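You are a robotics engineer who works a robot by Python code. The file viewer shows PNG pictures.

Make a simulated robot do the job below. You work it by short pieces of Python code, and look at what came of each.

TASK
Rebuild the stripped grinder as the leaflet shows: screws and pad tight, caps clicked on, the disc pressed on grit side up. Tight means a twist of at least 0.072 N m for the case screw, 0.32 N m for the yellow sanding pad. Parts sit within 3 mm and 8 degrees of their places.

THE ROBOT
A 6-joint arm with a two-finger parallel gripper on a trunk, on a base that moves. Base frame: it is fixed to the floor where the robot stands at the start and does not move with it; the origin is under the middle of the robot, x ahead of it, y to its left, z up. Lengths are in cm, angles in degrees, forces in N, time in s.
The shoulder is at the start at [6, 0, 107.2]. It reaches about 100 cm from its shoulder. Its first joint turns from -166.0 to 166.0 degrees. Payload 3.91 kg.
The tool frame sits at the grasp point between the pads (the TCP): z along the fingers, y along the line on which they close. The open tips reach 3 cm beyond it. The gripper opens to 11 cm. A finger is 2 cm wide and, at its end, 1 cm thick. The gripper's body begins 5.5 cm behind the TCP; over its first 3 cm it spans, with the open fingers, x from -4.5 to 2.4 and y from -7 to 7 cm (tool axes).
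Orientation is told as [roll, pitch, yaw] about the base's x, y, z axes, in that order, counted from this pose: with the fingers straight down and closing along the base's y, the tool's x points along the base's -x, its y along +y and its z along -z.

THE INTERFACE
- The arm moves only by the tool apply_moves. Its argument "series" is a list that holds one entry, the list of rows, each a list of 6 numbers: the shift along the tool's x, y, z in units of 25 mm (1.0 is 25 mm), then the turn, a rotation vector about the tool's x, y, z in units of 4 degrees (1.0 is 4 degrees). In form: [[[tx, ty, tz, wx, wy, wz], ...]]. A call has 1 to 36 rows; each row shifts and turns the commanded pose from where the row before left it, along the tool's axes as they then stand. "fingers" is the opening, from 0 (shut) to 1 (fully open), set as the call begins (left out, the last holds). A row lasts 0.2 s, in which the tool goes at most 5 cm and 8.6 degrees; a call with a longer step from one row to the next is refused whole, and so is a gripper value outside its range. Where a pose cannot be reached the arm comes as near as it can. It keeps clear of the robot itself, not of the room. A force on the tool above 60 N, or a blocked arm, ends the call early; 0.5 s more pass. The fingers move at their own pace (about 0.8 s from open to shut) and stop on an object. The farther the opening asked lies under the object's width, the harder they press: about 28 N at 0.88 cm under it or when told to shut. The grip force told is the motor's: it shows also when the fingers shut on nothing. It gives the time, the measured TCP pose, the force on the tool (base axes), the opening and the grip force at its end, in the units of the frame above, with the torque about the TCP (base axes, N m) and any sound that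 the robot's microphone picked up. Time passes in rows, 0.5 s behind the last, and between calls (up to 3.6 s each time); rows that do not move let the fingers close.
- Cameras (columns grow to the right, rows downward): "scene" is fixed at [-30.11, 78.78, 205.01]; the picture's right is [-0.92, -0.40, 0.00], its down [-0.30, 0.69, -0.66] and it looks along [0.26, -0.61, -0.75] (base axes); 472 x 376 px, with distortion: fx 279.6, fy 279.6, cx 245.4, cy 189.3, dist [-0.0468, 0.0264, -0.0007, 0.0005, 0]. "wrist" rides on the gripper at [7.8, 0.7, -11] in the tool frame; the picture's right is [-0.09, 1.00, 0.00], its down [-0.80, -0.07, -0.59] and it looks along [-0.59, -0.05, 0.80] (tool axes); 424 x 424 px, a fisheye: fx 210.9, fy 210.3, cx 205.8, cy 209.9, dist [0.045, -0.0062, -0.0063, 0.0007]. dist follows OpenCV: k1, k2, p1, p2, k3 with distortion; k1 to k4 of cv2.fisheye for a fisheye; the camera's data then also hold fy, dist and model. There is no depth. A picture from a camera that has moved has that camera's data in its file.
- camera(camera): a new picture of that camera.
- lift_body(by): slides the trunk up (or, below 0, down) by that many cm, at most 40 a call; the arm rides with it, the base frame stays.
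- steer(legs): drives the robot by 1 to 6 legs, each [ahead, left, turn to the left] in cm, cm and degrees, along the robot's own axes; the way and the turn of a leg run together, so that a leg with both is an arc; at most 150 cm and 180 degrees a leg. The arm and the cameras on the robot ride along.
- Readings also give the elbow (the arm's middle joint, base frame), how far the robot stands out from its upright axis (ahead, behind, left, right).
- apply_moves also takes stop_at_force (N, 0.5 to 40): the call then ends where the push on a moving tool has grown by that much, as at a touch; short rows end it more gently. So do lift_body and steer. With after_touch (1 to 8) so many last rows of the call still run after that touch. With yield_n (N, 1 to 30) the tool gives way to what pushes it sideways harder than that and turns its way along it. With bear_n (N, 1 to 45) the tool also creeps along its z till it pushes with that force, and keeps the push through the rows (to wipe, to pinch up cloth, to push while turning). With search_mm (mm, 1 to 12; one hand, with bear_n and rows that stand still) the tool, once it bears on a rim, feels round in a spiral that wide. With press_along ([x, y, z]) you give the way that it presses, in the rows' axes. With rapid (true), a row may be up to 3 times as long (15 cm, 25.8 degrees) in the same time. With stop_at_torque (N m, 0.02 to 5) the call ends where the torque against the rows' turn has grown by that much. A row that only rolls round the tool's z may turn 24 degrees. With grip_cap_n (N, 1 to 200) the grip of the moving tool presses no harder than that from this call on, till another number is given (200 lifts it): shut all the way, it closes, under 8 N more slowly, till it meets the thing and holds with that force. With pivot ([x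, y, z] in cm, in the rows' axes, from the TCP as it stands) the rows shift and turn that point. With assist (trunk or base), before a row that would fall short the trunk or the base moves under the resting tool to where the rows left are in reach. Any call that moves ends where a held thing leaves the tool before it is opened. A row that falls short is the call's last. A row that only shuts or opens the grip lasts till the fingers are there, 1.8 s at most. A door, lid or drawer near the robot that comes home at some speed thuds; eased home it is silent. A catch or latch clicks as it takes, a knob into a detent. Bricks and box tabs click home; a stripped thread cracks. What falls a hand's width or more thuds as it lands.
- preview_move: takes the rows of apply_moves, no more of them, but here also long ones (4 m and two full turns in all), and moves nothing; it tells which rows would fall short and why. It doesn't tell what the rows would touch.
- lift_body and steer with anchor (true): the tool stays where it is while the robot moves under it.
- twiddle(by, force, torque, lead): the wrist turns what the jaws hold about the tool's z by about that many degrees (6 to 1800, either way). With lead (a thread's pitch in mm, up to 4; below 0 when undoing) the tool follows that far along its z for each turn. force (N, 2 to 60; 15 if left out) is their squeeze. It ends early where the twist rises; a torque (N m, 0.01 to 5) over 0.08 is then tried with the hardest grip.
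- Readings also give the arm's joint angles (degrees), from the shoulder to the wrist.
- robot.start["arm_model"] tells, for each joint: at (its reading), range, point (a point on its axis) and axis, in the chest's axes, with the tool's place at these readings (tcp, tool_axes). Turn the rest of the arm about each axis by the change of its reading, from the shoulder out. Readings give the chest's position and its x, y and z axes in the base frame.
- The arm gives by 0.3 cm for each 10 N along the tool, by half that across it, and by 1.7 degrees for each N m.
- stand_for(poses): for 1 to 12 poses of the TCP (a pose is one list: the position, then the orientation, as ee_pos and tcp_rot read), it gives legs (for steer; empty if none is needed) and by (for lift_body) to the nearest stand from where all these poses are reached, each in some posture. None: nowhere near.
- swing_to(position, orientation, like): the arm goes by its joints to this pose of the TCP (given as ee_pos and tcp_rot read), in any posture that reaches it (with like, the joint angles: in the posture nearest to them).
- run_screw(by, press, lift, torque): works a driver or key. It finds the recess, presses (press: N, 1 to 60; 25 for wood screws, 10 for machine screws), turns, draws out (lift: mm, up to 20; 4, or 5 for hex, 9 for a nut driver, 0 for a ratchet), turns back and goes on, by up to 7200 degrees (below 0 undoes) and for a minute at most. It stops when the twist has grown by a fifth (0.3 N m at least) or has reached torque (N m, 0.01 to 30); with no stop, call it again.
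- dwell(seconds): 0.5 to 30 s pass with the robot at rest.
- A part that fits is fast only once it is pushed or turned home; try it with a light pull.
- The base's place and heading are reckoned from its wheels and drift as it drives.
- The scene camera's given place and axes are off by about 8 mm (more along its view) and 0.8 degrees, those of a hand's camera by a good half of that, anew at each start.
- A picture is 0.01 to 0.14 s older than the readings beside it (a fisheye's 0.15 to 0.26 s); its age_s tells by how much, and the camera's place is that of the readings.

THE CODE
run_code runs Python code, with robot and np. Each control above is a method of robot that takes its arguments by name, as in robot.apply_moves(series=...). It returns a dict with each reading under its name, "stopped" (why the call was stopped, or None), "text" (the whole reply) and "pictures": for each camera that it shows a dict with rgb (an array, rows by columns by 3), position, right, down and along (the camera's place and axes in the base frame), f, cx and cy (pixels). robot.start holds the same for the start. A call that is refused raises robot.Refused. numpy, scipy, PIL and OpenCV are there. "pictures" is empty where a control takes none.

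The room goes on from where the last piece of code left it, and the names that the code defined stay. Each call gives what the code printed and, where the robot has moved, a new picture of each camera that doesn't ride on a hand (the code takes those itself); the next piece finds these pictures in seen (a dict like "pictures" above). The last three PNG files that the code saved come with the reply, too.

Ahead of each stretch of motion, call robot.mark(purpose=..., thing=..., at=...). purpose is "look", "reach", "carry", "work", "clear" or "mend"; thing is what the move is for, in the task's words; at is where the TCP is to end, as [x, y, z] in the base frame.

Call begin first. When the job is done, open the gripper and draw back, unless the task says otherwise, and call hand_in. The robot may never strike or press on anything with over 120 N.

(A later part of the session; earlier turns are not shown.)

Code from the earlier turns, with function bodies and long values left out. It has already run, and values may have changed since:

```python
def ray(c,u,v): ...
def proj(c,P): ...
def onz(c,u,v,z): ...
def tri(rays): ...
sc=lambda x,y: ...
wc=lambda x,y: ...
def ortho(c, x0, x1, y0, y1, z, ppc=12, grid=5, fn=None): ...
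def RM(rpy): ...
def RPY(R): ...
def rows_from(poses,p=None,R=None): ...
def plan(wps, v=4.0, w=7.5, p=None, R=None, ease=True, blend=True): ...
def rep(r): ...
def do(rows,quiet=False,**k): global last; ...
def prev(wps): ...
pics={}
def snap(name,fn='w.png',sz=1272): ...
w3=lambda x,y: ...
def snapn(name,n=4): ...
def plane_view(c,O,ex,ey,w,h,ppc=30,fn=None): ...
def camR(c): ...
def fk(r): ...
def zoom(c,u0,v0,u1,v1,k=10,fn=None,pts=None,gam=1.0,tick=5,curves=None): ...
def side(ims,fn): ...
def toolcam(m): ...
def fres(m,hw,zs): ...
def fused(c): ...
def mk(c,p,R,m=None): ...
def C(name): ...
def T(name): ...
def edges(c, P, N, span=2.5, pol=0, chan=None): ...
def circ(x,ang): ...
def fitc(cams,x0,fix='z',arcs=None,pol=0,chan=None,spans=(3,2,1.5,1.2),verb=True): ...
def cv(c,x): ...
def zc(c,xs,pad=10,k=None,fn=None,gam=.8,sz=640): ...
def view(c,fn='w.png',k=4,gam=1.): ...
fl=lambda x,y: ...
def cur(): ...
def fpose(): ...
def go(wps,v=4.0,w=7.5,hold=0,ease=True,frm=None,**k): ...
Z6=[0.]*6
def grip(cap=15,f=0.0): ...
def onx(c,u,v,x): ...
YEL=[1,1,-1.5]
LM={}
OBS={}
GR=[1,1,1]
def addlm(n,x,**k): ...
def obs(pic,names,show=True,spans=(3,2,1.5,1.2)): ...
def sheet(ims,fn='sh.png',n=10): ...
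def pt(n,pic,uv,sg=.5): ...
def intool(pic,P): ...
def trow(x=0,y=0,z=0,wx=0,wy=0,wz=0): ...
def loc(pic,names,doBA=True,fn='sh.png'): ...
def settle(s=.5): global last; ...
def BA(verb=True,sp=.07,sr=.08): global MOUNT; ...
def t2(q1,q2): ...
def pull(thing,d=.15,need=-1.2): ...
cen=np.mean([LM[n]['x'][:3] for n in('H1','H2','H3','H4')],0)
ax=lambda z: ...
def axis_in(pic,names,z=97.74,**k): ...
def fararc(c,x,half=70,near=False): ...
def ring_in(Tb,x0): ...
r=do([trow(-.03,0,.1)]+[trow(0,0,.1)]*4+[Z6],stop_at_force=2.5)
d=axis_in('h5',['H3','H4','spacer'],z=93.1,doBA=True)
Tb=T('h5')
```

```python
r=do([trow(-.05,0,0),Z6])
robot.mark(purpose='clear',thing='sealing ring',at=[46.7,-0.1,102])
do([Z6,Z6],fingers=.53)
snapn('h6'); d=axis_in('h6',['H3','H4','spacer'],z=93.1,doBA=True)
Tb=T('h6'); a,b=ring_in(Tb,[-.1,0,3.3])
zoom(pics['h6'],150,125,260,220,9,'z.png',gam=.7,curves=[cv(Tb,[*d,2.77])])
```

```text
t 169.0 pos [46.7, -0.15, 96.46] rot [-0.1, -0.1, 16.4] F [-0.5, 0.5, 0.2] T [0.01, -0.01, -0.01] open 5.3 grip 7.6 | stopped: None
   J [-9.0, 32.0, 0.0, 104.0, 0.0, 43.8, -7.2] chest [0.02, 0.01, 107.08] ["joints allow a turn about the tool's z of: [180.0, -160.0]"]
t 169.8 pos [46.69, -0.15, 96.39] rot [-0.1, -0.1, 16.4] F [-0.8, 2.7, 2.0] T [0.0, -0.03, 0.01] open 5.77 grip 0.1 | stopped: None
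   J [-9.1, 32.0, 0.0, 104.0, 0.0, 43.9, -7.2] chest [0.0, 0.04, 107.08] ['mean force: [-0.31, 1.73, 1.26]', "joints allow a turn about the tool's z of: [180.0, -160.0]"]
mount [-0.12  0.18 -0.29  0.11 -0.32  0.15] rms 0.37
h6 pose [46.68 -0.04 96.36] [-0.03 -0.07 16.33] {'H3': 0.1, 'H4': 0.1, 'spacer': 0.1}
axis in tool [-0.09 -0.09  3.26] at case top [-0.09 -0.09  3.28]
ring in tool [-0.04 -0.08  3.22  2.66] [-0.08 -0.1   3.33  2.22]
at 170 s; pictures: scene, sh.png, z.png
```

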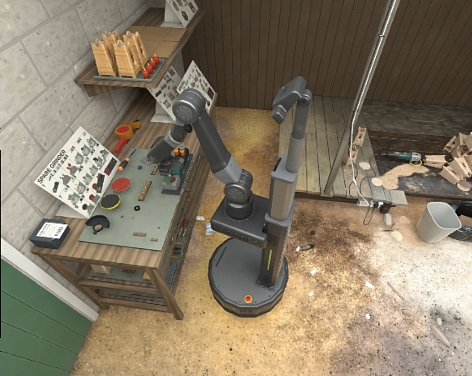

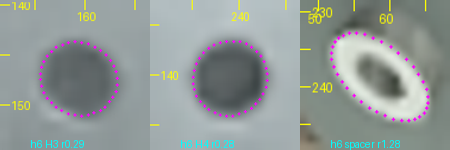

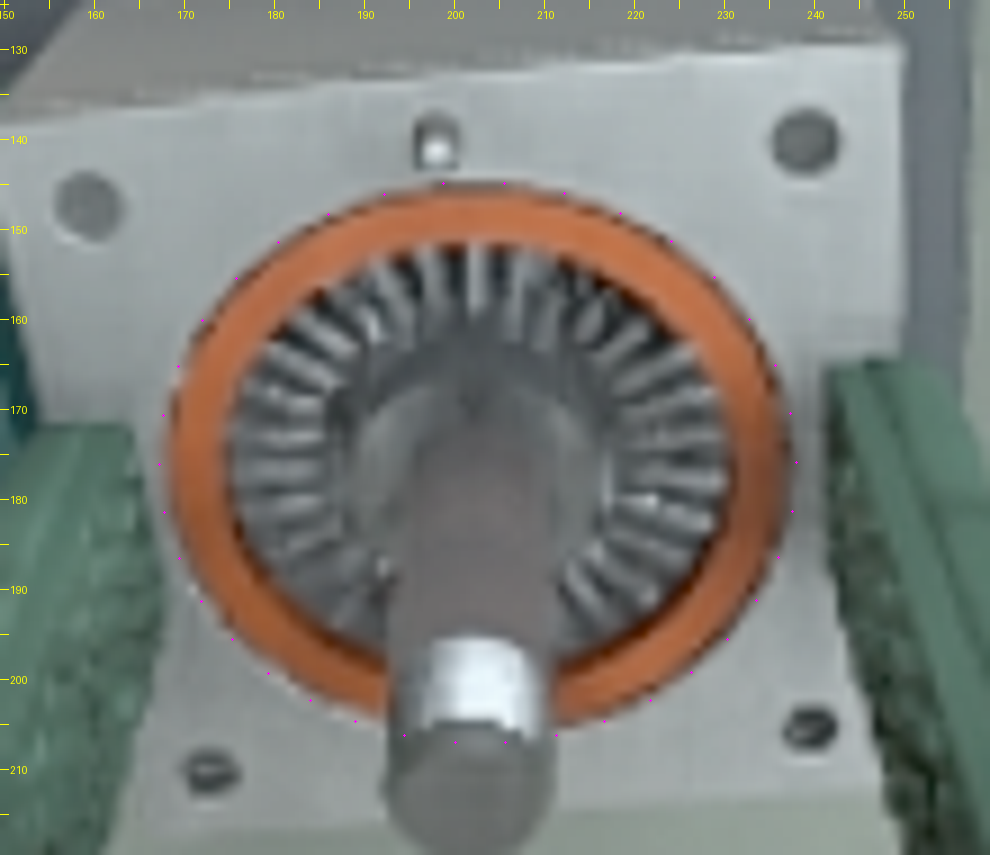

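```python
cc=np.mean([LM[n]['x'][:3] for n in('cv1','cv2','cv3','cv4')],0); 
def yawof(a,b,c,d):
    v=(LM[b]['x'][:2]-LM[a]['x'][:2])+(LM[d]['x'][:2]-LM[c]['x'][:2]); u=(LM[a]['x'][:2]+LM[b]['x'][:2]-LM[c]['x'][:2]-LM[d]['x'][:2])
    return np.degrees(np.arctan2(-v[0],v[1])),np.degrees(np.arctan2(u[1],u[0])),np.linalg.norm(v)/2,np.linalg.norm(u)/2
print(cc,yawof('cv4','cv3','cv1','cv2'),yawof('H1','H2','H3','H4'))
cs=[C('a2'),C('d5'),C('b1')]
bi=fitc(cs[:2],[cc[0],cc[1],88.9,1.25],fix='',pol=1,chan=GR)
bo=fitc(cs[:2],[*bi[:3],1.7],fix='z',pol=-1,chan=GR)
side([ortho(C('a2'),67,78,-18.5,-7.5,cc[2],ppc=65,grid=1),ortho(C('d5'),67,78,-18.5,-7.5,cc[2],ppc=65,grid=1)],'o.png')
side([zc(c,[bi,bo],pad=14,sz=520) for c in cs],'z.png')
```

```text
[ 72.27 -13.11  87.44] (np.float64(-8.511375662918867), np.float64(-8.665084210613054), np.float64(5.795355223009391), np.float64(5.816319583921548)) (np.float64(16.451521865560288), np.float64(16.29395714612419), np.float64(5.787992641147274), np.float64(5.784333760132116))
circle [72.273, -13.113, 89.027, 1.348] med res px 0.06
circle [72.27, -13.109, 89.027, 1.893] med res px 0.09
at 170 s; pictures: o.png, z.png
```

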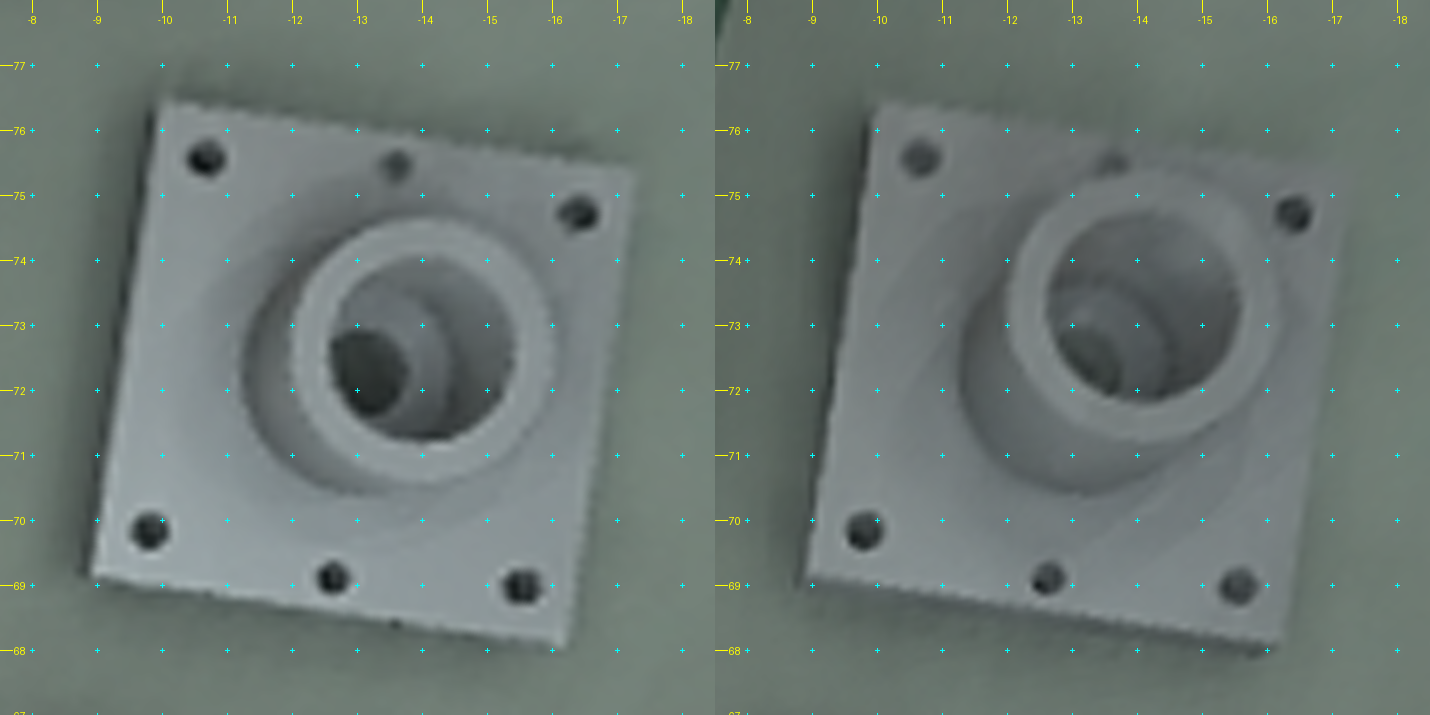

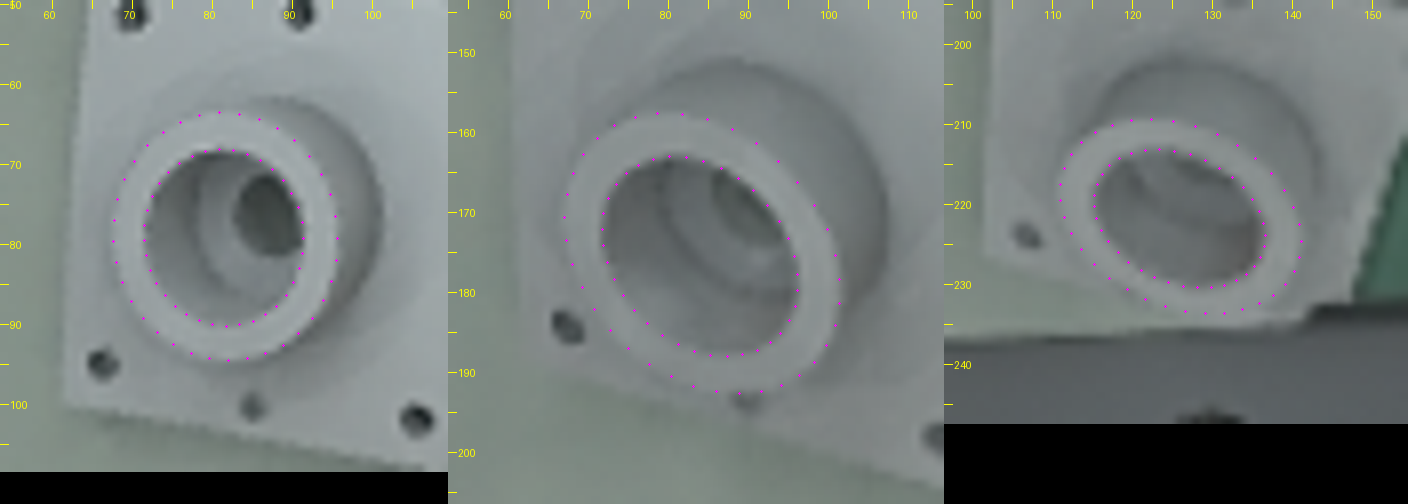

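```python
addlm('boss',[*bi[:3],1.35],pol=1,chan=GR); obs('a2',['boss']);obs('d5',['boss']);obs('b1',['boss'])
robot.mark(purpose='reach',thing='cover',at=[cc[0],cc[1],93.5])
go([((46.7,-.08,102),(0,0,16.3)),((54,-4,102),(0,0,10)),((cc[0]-1,cc[1]+.5,96),(0,0,-8.6)),((cc[0],cc[1],93.5),(0,0,-8.6))],v=4,hold=2,fingers=.5)
snapn('i1'); P=loc('i1',['cv1','cv2','boss','spacer']); print(intool('i1',LM['boss']['x']))
view(pics['i1'])
```

```text
t 173.1 pos [72.14, -13.29, 93.43] rot [0.1, 0.3, -8.6] F [0.4, -0.5, 0.5] T [-0.03, -0.01, 0.02] open 5.47 grip 0.0 | stopped: None
   J [5.8, 61.5, 0.0, 50.3, 0.1, 68.4, 2.8] chest [0.34, -0.18, 107.05] ['mean force: [-0.11, -0.11, 0.21]', "joints allow a turn about the tool's z of: [170.0, -170.0]"]
mount [-0.12  0.18 -0.28  0.11 -0.34  0.14] rms 0.36
i1 pose [ 72.2  -13.25  93.38] [ 0.09  0.35 -8.62] {'cv1': 0.1, 'cv2': 0.1, 'boss': 0.1, 'spacer': 0.0}
[-0.04  0.16  4.31]
at 173 s; pictures: scene, sh.png, w.png
```

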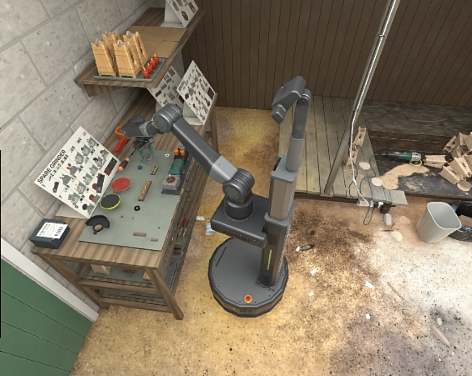

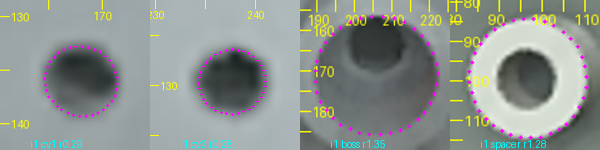

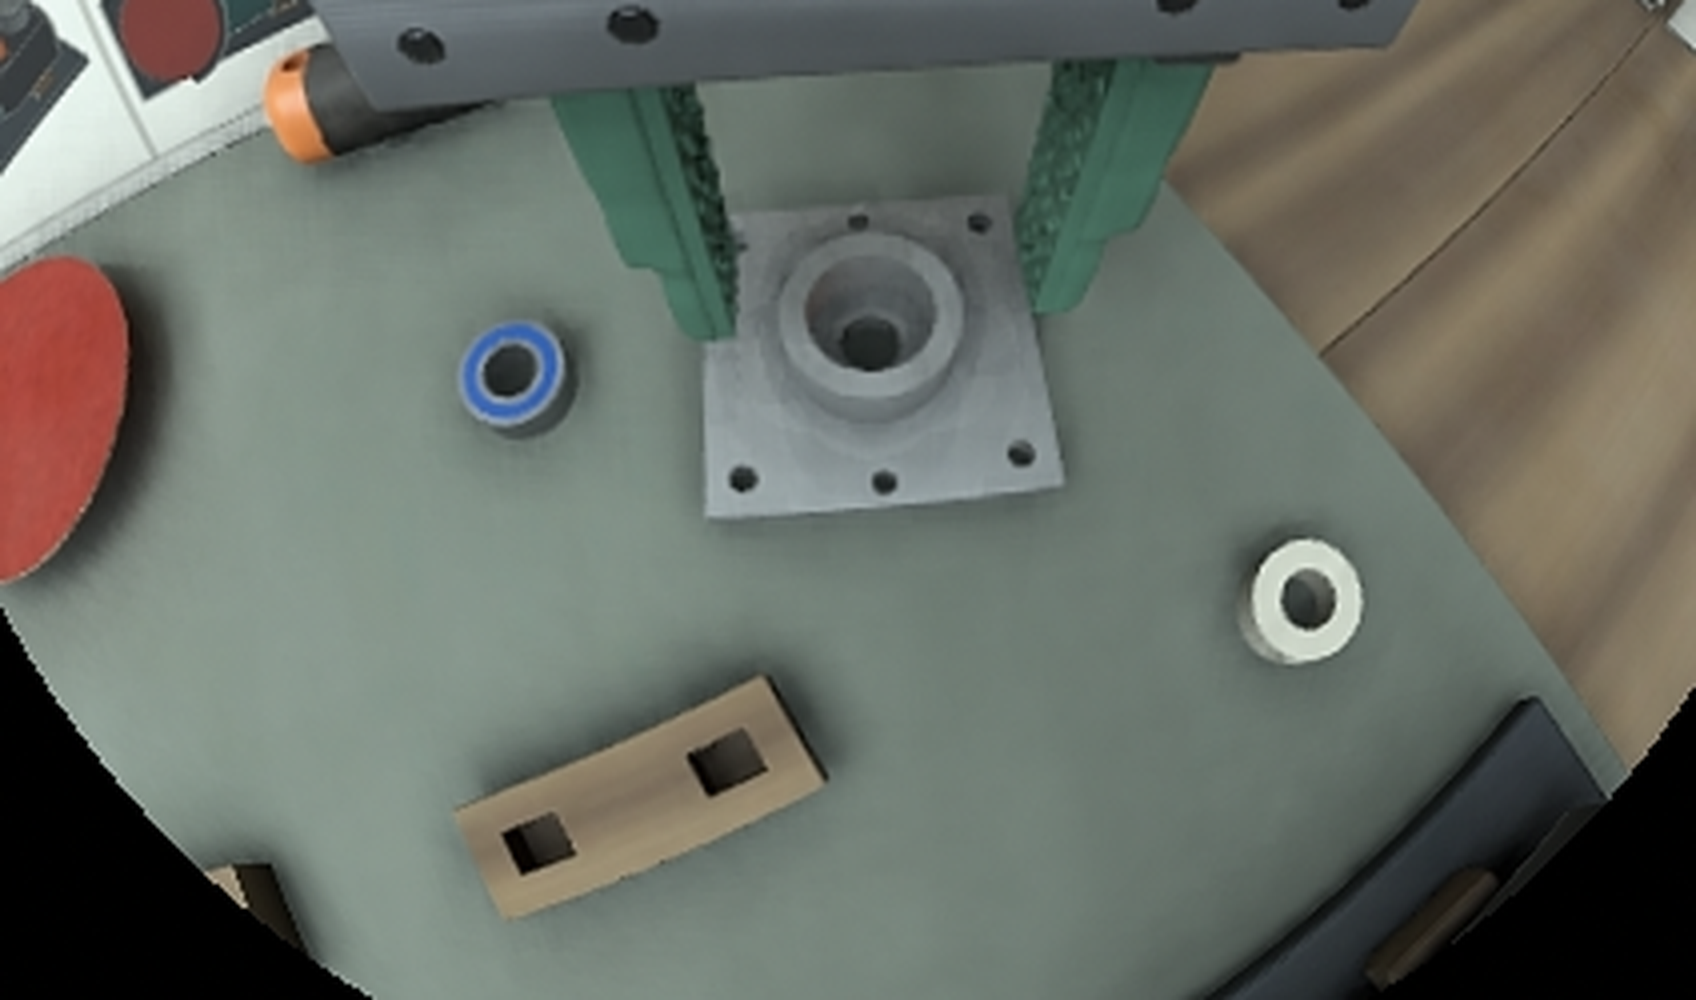

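```python
obs('i1',['bear','cv4'])
q=LM['boss']['x'].copy()
robot.mark(purpose='reach',thing='cover',at=[q[0],q[1],90.95])
go([((q[0],q[1],90.95),(0,0,-8.6))],v=1.3,frm=P)
r=grip(30); zg=fpose()[0][2]
robot.mark(purpose='carry',thing='cover',at=[cen[0],cen[1],102.7])
go([((q[0],q[1],94),(0,0,-8.6)),((60,-6,102.8),(0,0,6)),((cen[0]+1,cen[1]-.3,103.6),(0,0,16.4)),((cen[0],cen[1],102.8),(0,0,16.4))],v=4,hold=2)
snapn('i2'); view(pics['i2'])
addlm('capN',[*LM['h2']['x'][:2],97.3,1.22],pol=-1,chan=GR); addlm('capF',[*LM['h1']['x'][:2],97.3,1.22],pol=-1,chan=GR)
addlm('gcapT',[*LM['seat']['x'][:2],96.3,1.88],pol=-1,chan=GR)
addlm('pegG',[*LM['gear']['x'][:2],87.75,.42],pol=-1,chan=[1,-1,0])
ims=[]
for n in ('f0','f3','g2','h3','h4'): ims+=obs(n,['capN','capF']) if n!='f0' else obs(n,['capN','capF'])
sheet(ims)
```

```text
t 174.5 pos [72.34, -13.11, 90.93] rot [-0.1, -0.3, -8.7] F [-0.4, -0.3, -0.6] T [-0.01, 0.03, 0.01] open 5.47 grip 0.0 | stopped: None
   J [5.6, 63.2, 0.0, 51.2, -0.1, 65.2, 3.0] chest [0.34, -0.19, 107.05] ["joints allow a turn about the tool's z of: [170.0, -170.0]"]
t 175.9 pos [72.35, -13.11, 90.92] rot [-0.2, -0.2, -8.7] F [1.1, -0.2, 0.3] T [-0.01, -0.01, 0.01] open 3.71 grip 27.7 | stopped: None
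   J [5.6, 63.2, 0.0, 51.1, -0.1, 65.3, 3.0] chest [0.35, -0.18, 107.05] ['mean force: [-0.2, -0.21, 0.16]', "joints allow a turn about the tool's z of: [170.0, -170.0]"]
t 179.1 pos [46.63, 0.03, 102.9] rot [0.0, -0.1, 16.3] F [-0.1, -0.2, -0.9] T [-0.01, 0.02, -0.02] open 3.71 grip 28.5 | stopped: None
   J [-9.2, 24.8, 0.0, 100.5, -0.1, 54.4, -7.0] chest [0.07, 0.01, 107.26] ['mean force: [0.05, -0.17, -1.09]', "joints allow a turn about the tool's z of: [180.0, -160.0]"]
at 179 s; pictures: scene, w.png, sh.png
```

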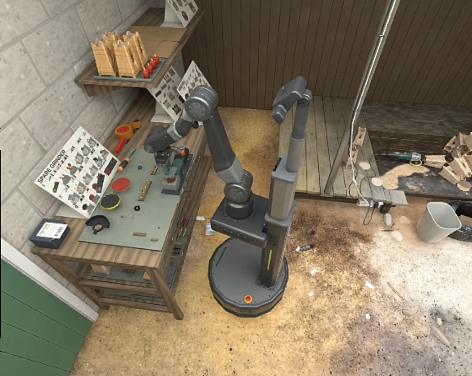

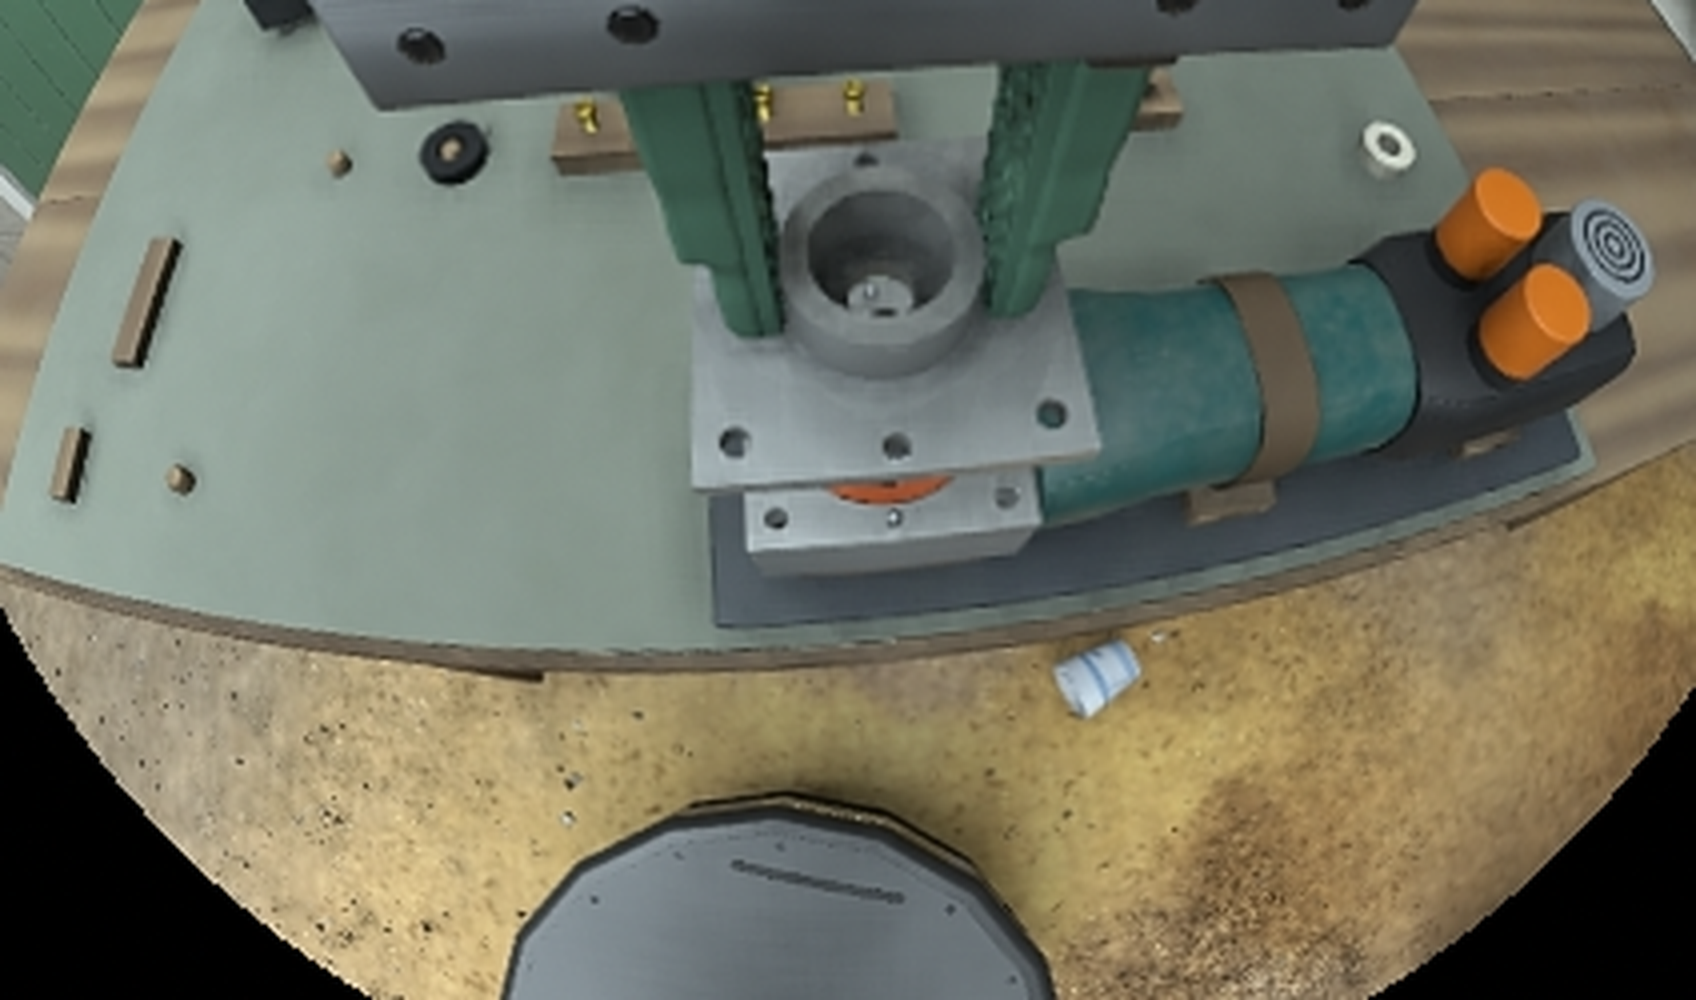

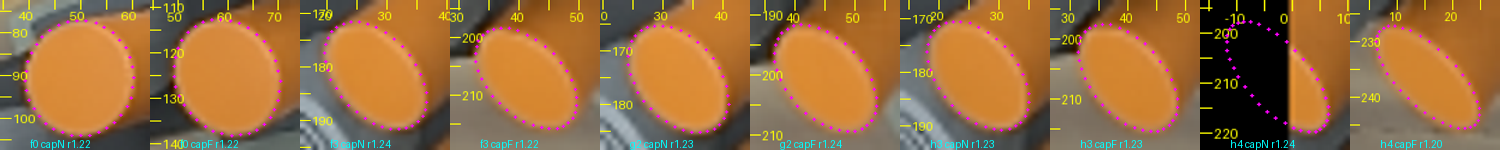

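```python
del OBS['h4']['capN']
d=axis_in('i2',['H3','H4','spacer','capN','capF'])
print(LM['capN']['x'],LM['capF']['x'])
Tb=T('i2'); zp=zg-87.44
hs=[fitc(Tb,[x,y,zp,r_],fix='z',pol=1,chan=GR,spans=(2,1.5,1.2)) for x,y,r_ in [(2.9,2.9,.28),(2.9,-2.9,.28),(3.2,0,.24),(-3.2,0,.24)]]
bb=fitc(Tb,[0,0,zg-89.03,1.35],fix='z',pol=1,chan=GR)
print('cover yaw in tool',np.degrees(np.arctan2(hs[0][0]-hs[1][0],hs[0][1]-hs[1][1])),np.degrees(np.arctan2(-(hs[2][1]-hs[3][1]),hs[2][0]-hs[3][0])),np.linalg.norm(hs[0][:2]-hs[1][:2]),(hs[0]+hs[1])/2)
a,b=intool('i2',LM['H4']['x']),intool('i2',LM['H3']['x']); print('case yaw in tool',np.degrees(np.arctan2(a[0]-b[0],a[1]-b[1])),(a+b)/2)
zoom(pics['i2'],145,110,260,220,9,'z.png',gam=.8,curves=[cv(Tb,h) for h in hs+[bb]])
```

```text
mount [-0.12  0.18 -0.28  0.11 -0.35  0.14] rms 0.36
i2 pose [ 46.69  -0.   102.96] [-0.08 -0.17 16.25] {'H3': 0.1, 'H4': 0.1, 'spacer': 0.1, 'capN': 0.1, 'capF': 0.1}
axis in tool [-0.06 -0.13  5.22] at case top [-0.05 -0.12  9.89]
[ 50.46 -18.49  97.14   1.22] [ 53.69 -17.52  97.17   1.22]
circle [2.858, 2.875, 3.455, 0.283] med res px 0.07
circle [2.853, -2.917, 3.455, 0.283] med res px 0.07
circle [3.147, -0.021, 3.455, 0.248] med res px 0.05
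circle [-3.274, -0.002, 3.455, 0.181] med res px 0.12
circle [-0.034, -0.023, 1.865, 1.34] med res px 0.08
cover yaw in tool 0.05098971734635469 0.1706640556799363 5.791846922269762 [ 2.86 -0.02  3.45  0.28]
case yaw in tool 0.18103981067250366 [ 2.84 -0.13  9.88]
at 179 s; pictures: sh.png, z.png
```

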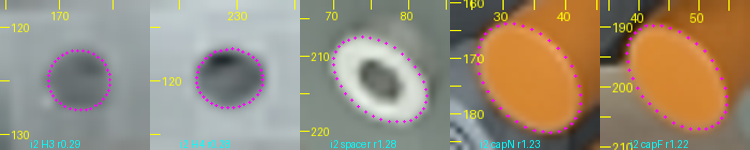

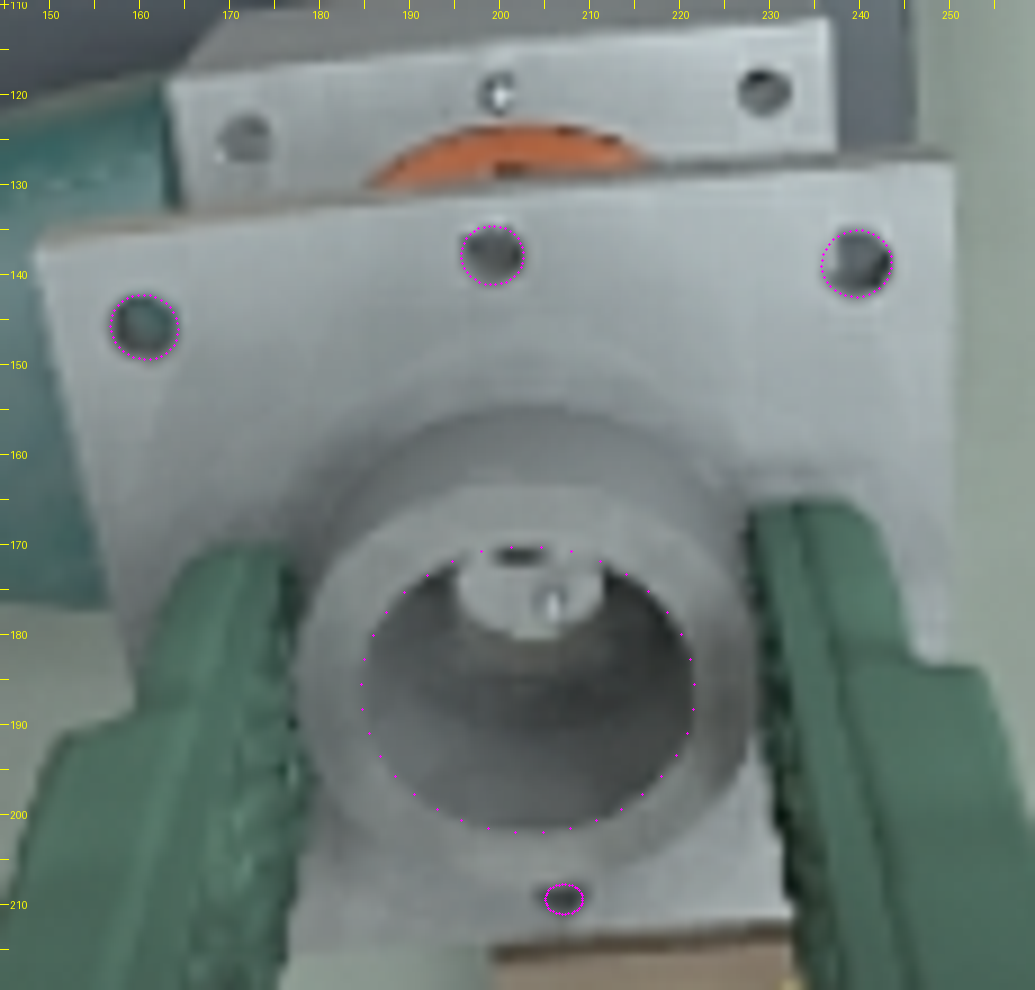

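```python
robot.mark(purpose='carry',thing='cover',at=[46.75,-0.1,97.1])
r=do([trow(-.05,-.06,.4),trow(0,0,.4)]+[trow(0,0,.3)]*5+[trow(0,0,.45)]*5+[trow(0,0,.25)]*6,stop_at_force=5)
snapn('i3'); view(pics['i3'])
```

```text
t 183.4 pos [46.76, -0.12, 97.24] rot [0.0, -0.1, 16.3] F [0.2, -0.6, -1.1] T [0.02, -0.01, 0.04] open 3.71 grip 28.3 | stopped: stopped in row 18: the force on the tool changed by as much as was asked; the commanded pose now lies on the row's line, as far along as the tool got
   J [-9.0, 31.1, 0.0, 103.6, -0.1, 45.0, -7.2] chest [0.08, 0.02, 107.25] ["joints allow a turn about the tool's z of: [180.0, -160.0]", "stopped in row 18: the force on the tool changed by as much as was asked; the commanded pose now lies on the row's line, as far along as the tool got"]
at 183 s; pictures: scene, w.png
```

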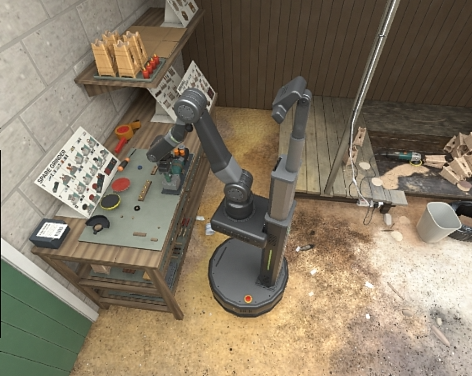

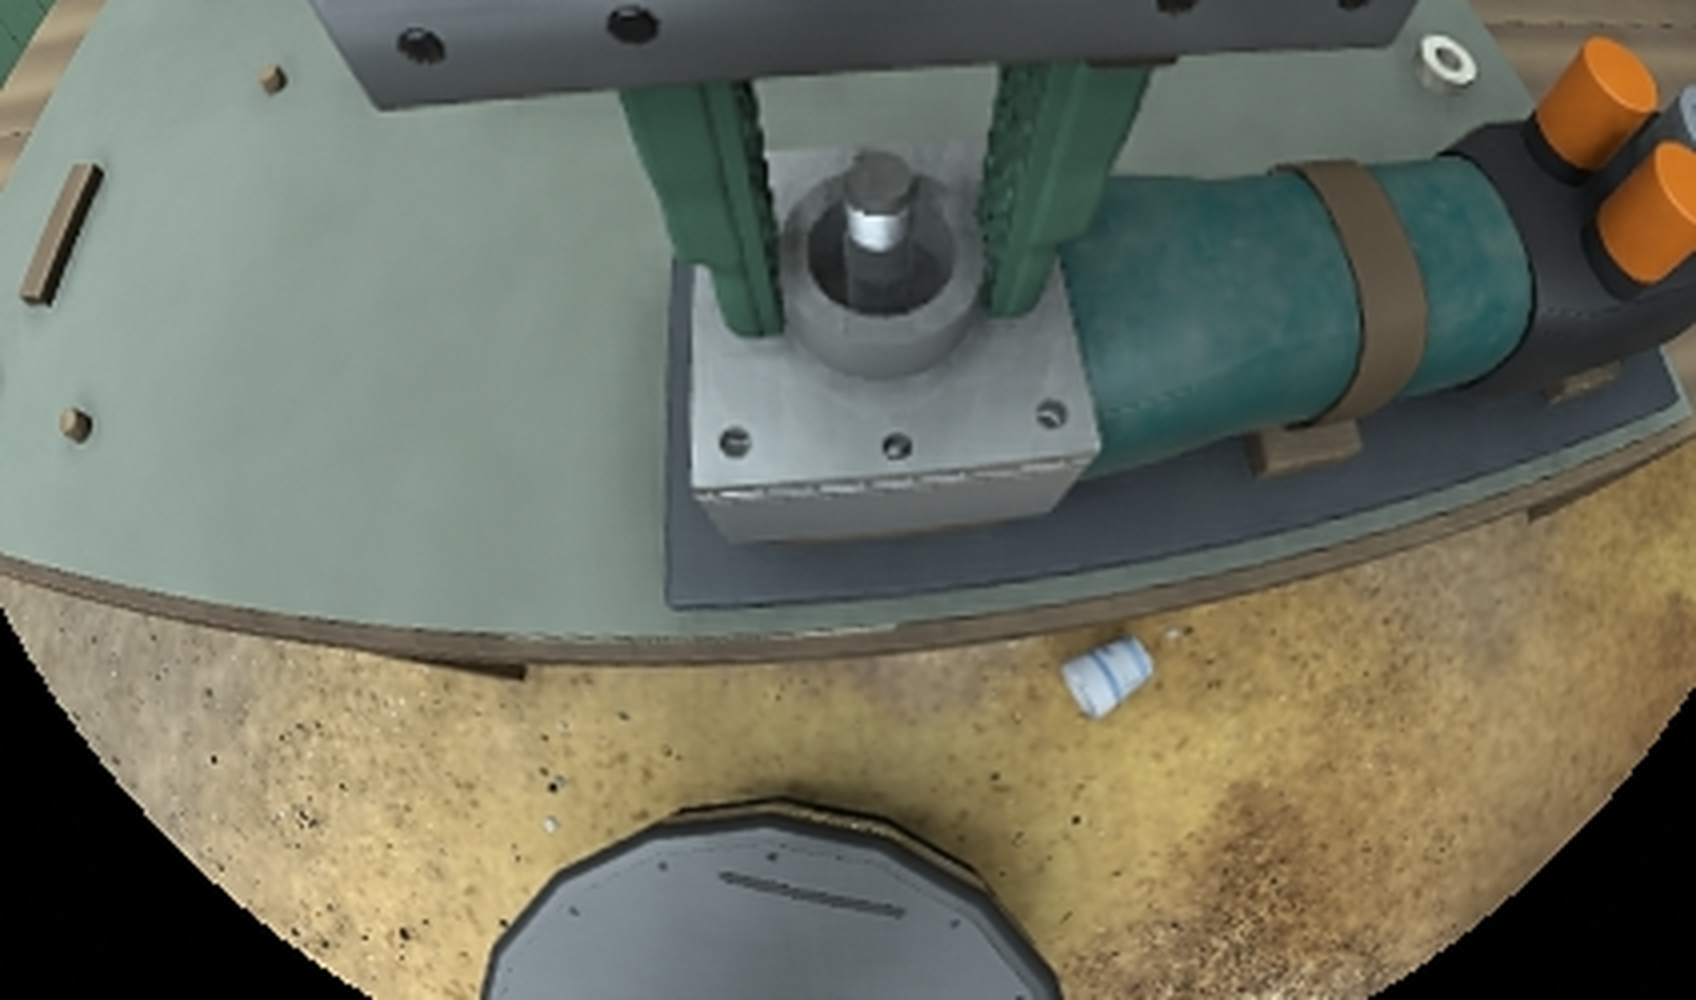

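```python
robot.mark(purpose='work',thing='cover',at=[46.76,-0.12,97.15])
r=do([Z6]*5,bear_n=10)
robot.mark(purpose='clear',thing='cover',at=[46.76,-0.12,102])
r=do([trow(0,0,-.3),Z6],fingers=.43)
side([zoom(pics['d5'],290,68,360,102,11,gam=.8),zoom(pics['d1'],272,178,332,210,13,gam=.8)],'z.png')
side([zoom(pics['b2'],295,155,365,190,11,gam=.8),zoom(pics['f1'],10,205,70,235,13,gam=.8)],'z2.png')
```

```text
t 184.5 pos [46.76, -0.1, 97.23] rot [0.0, -0.2, 16.3] F [-0.1, 1.3, 9.2] T [0.15, 0.08, 0.1] open 3.71 grip 28.2 | stopped: None
   J [-9.0, 31.2, 0.0, 103.5, 0.0, 44.9, -7.2] chest [0.02, 0.02, 107.26] ['mean force: [-0.74, 0.03, 7.44]', "joints allow a turn about the tool's z of: [180.0, -160.0]"]
t 185.3 pos [46.87, -0.1, 97.05] rot [0.0, -0.2, 16.3] F [-0.5, -0.6, 0.1] T [0.01, 0.01, 0.0] open 4.73 grip 0.1 | stopped: None
   J [-9.0, 31.3, 0.0, 103.4, -0.1, 44.9, -7.2] chest [0.08, 0.02, 107.25] ["joints allow a turn about the tool's z of: [180.0, -160.0]"]
at 185 s; pictures: scene, z.png, z2.png
```

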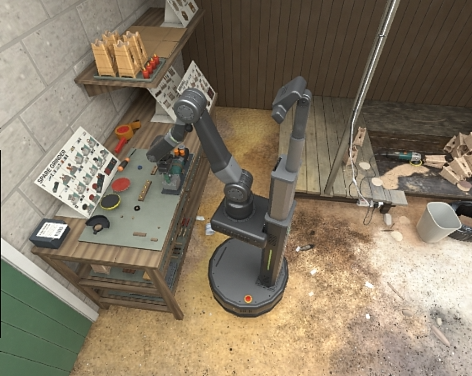

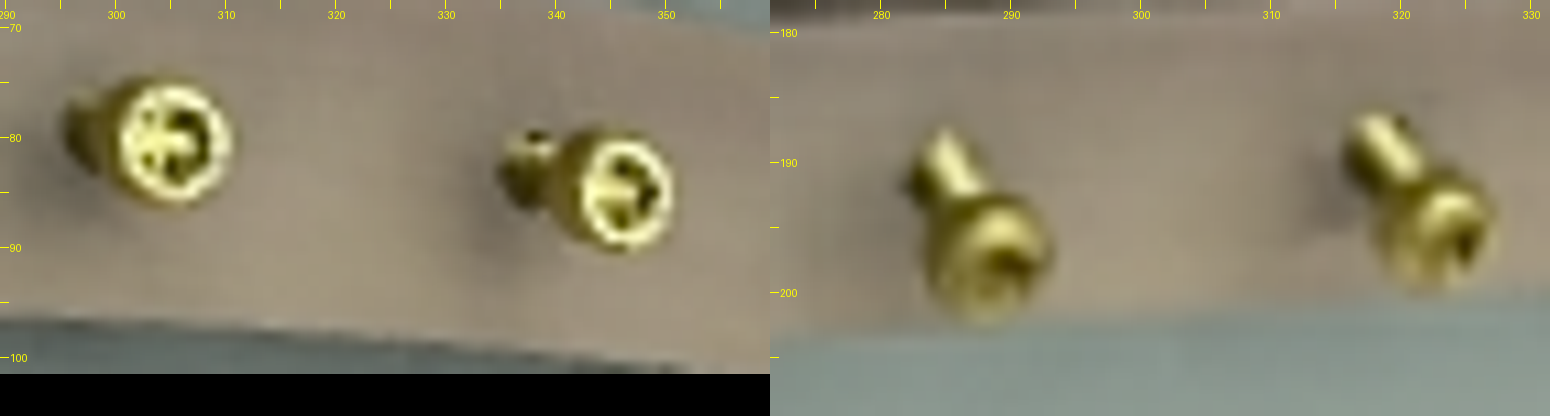

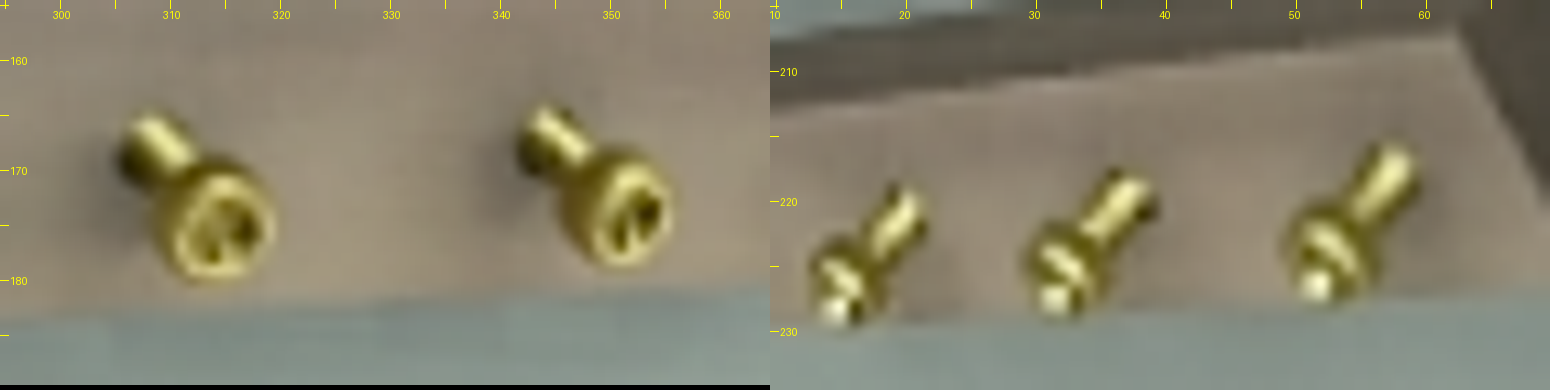

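```python
print('top',tri([ray(C('d5'),305.4,80.6),ray(C('b2'),314.4,175.3),ray(C('d1'),288.8,198)]))
print('base',tri([ray(C('d5'),298.2,80),ray(C('b2'),307.9,168),ray(C('d1'),285,190.6)]))
print('top2',tri([ray(C('d5'),346.5,85),ray(C('b2'),351.8,174),ray(C('d1'),323.3,195.8),ray(C('f1'),14.5+0,226.5) if 0 else ray(C('d5'),346.5,85)]))
print('base2',tri([ray(C('d5'),337.5,83),ray(C('b2'),344,167),ray(C('d1'),318,189),ray(C('f1'),19.8,221)]))
print('base4',tri([ray(C('f1'),57.5,218.2),ray(C('d5'),*fl(103,616)),ray(C('b2'),*fl(98,327))]))
cs=[C('d5'),C('b2'),C('d1'),C('b1'),C('b6')]
s1=fitc(cs,[60.6,3.45,89.3,.45],fix='',arcs=[fararc(c,[60.6,3.45],80) for c in cs],pol=-1,chan=YEL,spans=(2,1.5,1.2))
s1b=fitc(cs,[*s1[:2],88.9,s1[3]],fix='xyr',arcs=[fararc(c,[60.6,3.45],50,True) for c in cs[:1]]+[[(a[0][0]-25,a[0][0]+15),(a[0][1]-15,a[0][1]+25)] for a in [fararc(c,[60.6,3.45],50,True) for c in cs[1:]]],pol=-1,chan=YEL,spans=(2,1.5,1.2))
side([zc(c,[s1,s1b],pad=8,sz=330) for c in cs],'z.png')
```

```text
top (array([60.68,  3.65, 89.45]), [0.02, 0.01, 0.01])
base (array([60.72,  3.7 , 88.06]), [0.02, 0.02, 0.03])
top2 (array([59.63,  7.11, 89.48]), [0.02, 0.02, 0.04, 0.02])
base2 (array([59.62,  7.01, 88.28]), [0.03, 0.03, 0.01, 0.02])
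base4 (array([57.58, 14.01, 88.33]), [0.03, 0.06, 0.03])
circle [60.71, 3.438, 90.08, 0.081] med res px 0.22
circle [60.71, 3.438, 89.28, 0.081] med res px 0.26
at 185 s; pictures: z.png
```

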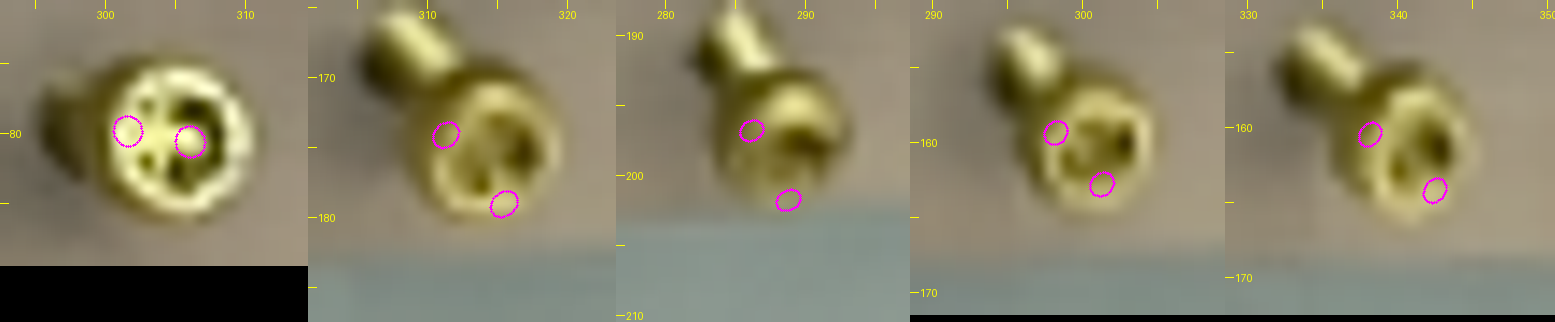

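```python
SC=[np.array(p) for p in [(60.68,3.65,89.46),(59.63,7.11,89.46),(58.6,10.56,89.46),(57.58,14.01,89.46)]]
q=SC[0]
robot.mark(purpose='reach',thing='case screw',at=[q[0],q[1],93.6])
go([((46.85,-.1,102),(0,0,16.4))],v=3)
go([((53.5,1.5,102),(0,0,16.4))],v=3.5,hold=2,fingers=.18)
snapn('j0')
go([((q[0]-.5,q[1],96),(0,0,16.4)),((q[0],q[1],93.6),(0,0,16.4))],v=3.5,hold=2)
snapn('j1'); view(pics['j1'])
for i,n in enumerate(('H1','H2','H3','H4')): addlm('K%d'%(i+1),[*LM[n]['x'][:2],93.7,.28],pol=1,chan=GR)
addlm('bossT',[*cen[:2],95.28,1.35],pol=1,chan=GR)
ims=obs('j0',['K1','K2','K3','K4','spacer','capN','capF','spt'])+obs('j1',['K1','spacer']); sheet(ims)
side([ortho(C('j0'),42,52,-5,5,93.7,ppc=65,grid=1),zoom(pics['j1'],175,140,235,200,11,gam=.8,pts=[proj(C('j1'),q)])],'o.png')
```

```text
t 186.4 pos [46.73, -0.04, 102.29] rot [-0.1, 0.3, 16.8] F [0.1, 0.1, -0.7] T [-0.03, 0.0, 0.0] open 4.73 grip 0.1 | stopped: None
   J [-9.2, 25.7, 0.0, 100.6, -0.2, 53.8, -7.4] chest [0.06, 0.01, 107.26] ["joints allow a turn about the tool's z of: [180.0, -160.0]"]
t 187.7 pos [53.35, 1.57, 101.68] rot [0.2, -0.1, 16.3] F [0.7, 0.0, 0.5] T [0.0, -0.03, 0.02] open 2.03 grip 0.1 | stopped: None
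   J [-9.6, 33.0, 0.0, 89.7, 0.3, 57.2, -6.8] chest [0.09, 0.02, 107.26] ['mean force: [0.25, 0.22, -0.02]', "joints allow a turn about the tool's z of: [180.0, -160.0]"]
t 189.3 pos [60.67, 3.67, 93.53] rot [0.2, -0.1, 16.3] F [-0.9, 0.4, -0.1] T [-0.02, -0.01, -0.01] open 2.03 grip 0.2 | stopped: None
   J [-10.5, 47.8, 0.0, 79.1, 0.3, 53.0, -5.9] chest [0.19, -0.06, 107.26] ['mean force: [0.42, 0.48, -0.22]', "joints allow a turn about the tool's z of: [170.0, -160.0]"]
at 189 s; pictures: scene, w.png, sh.png, o.png
```

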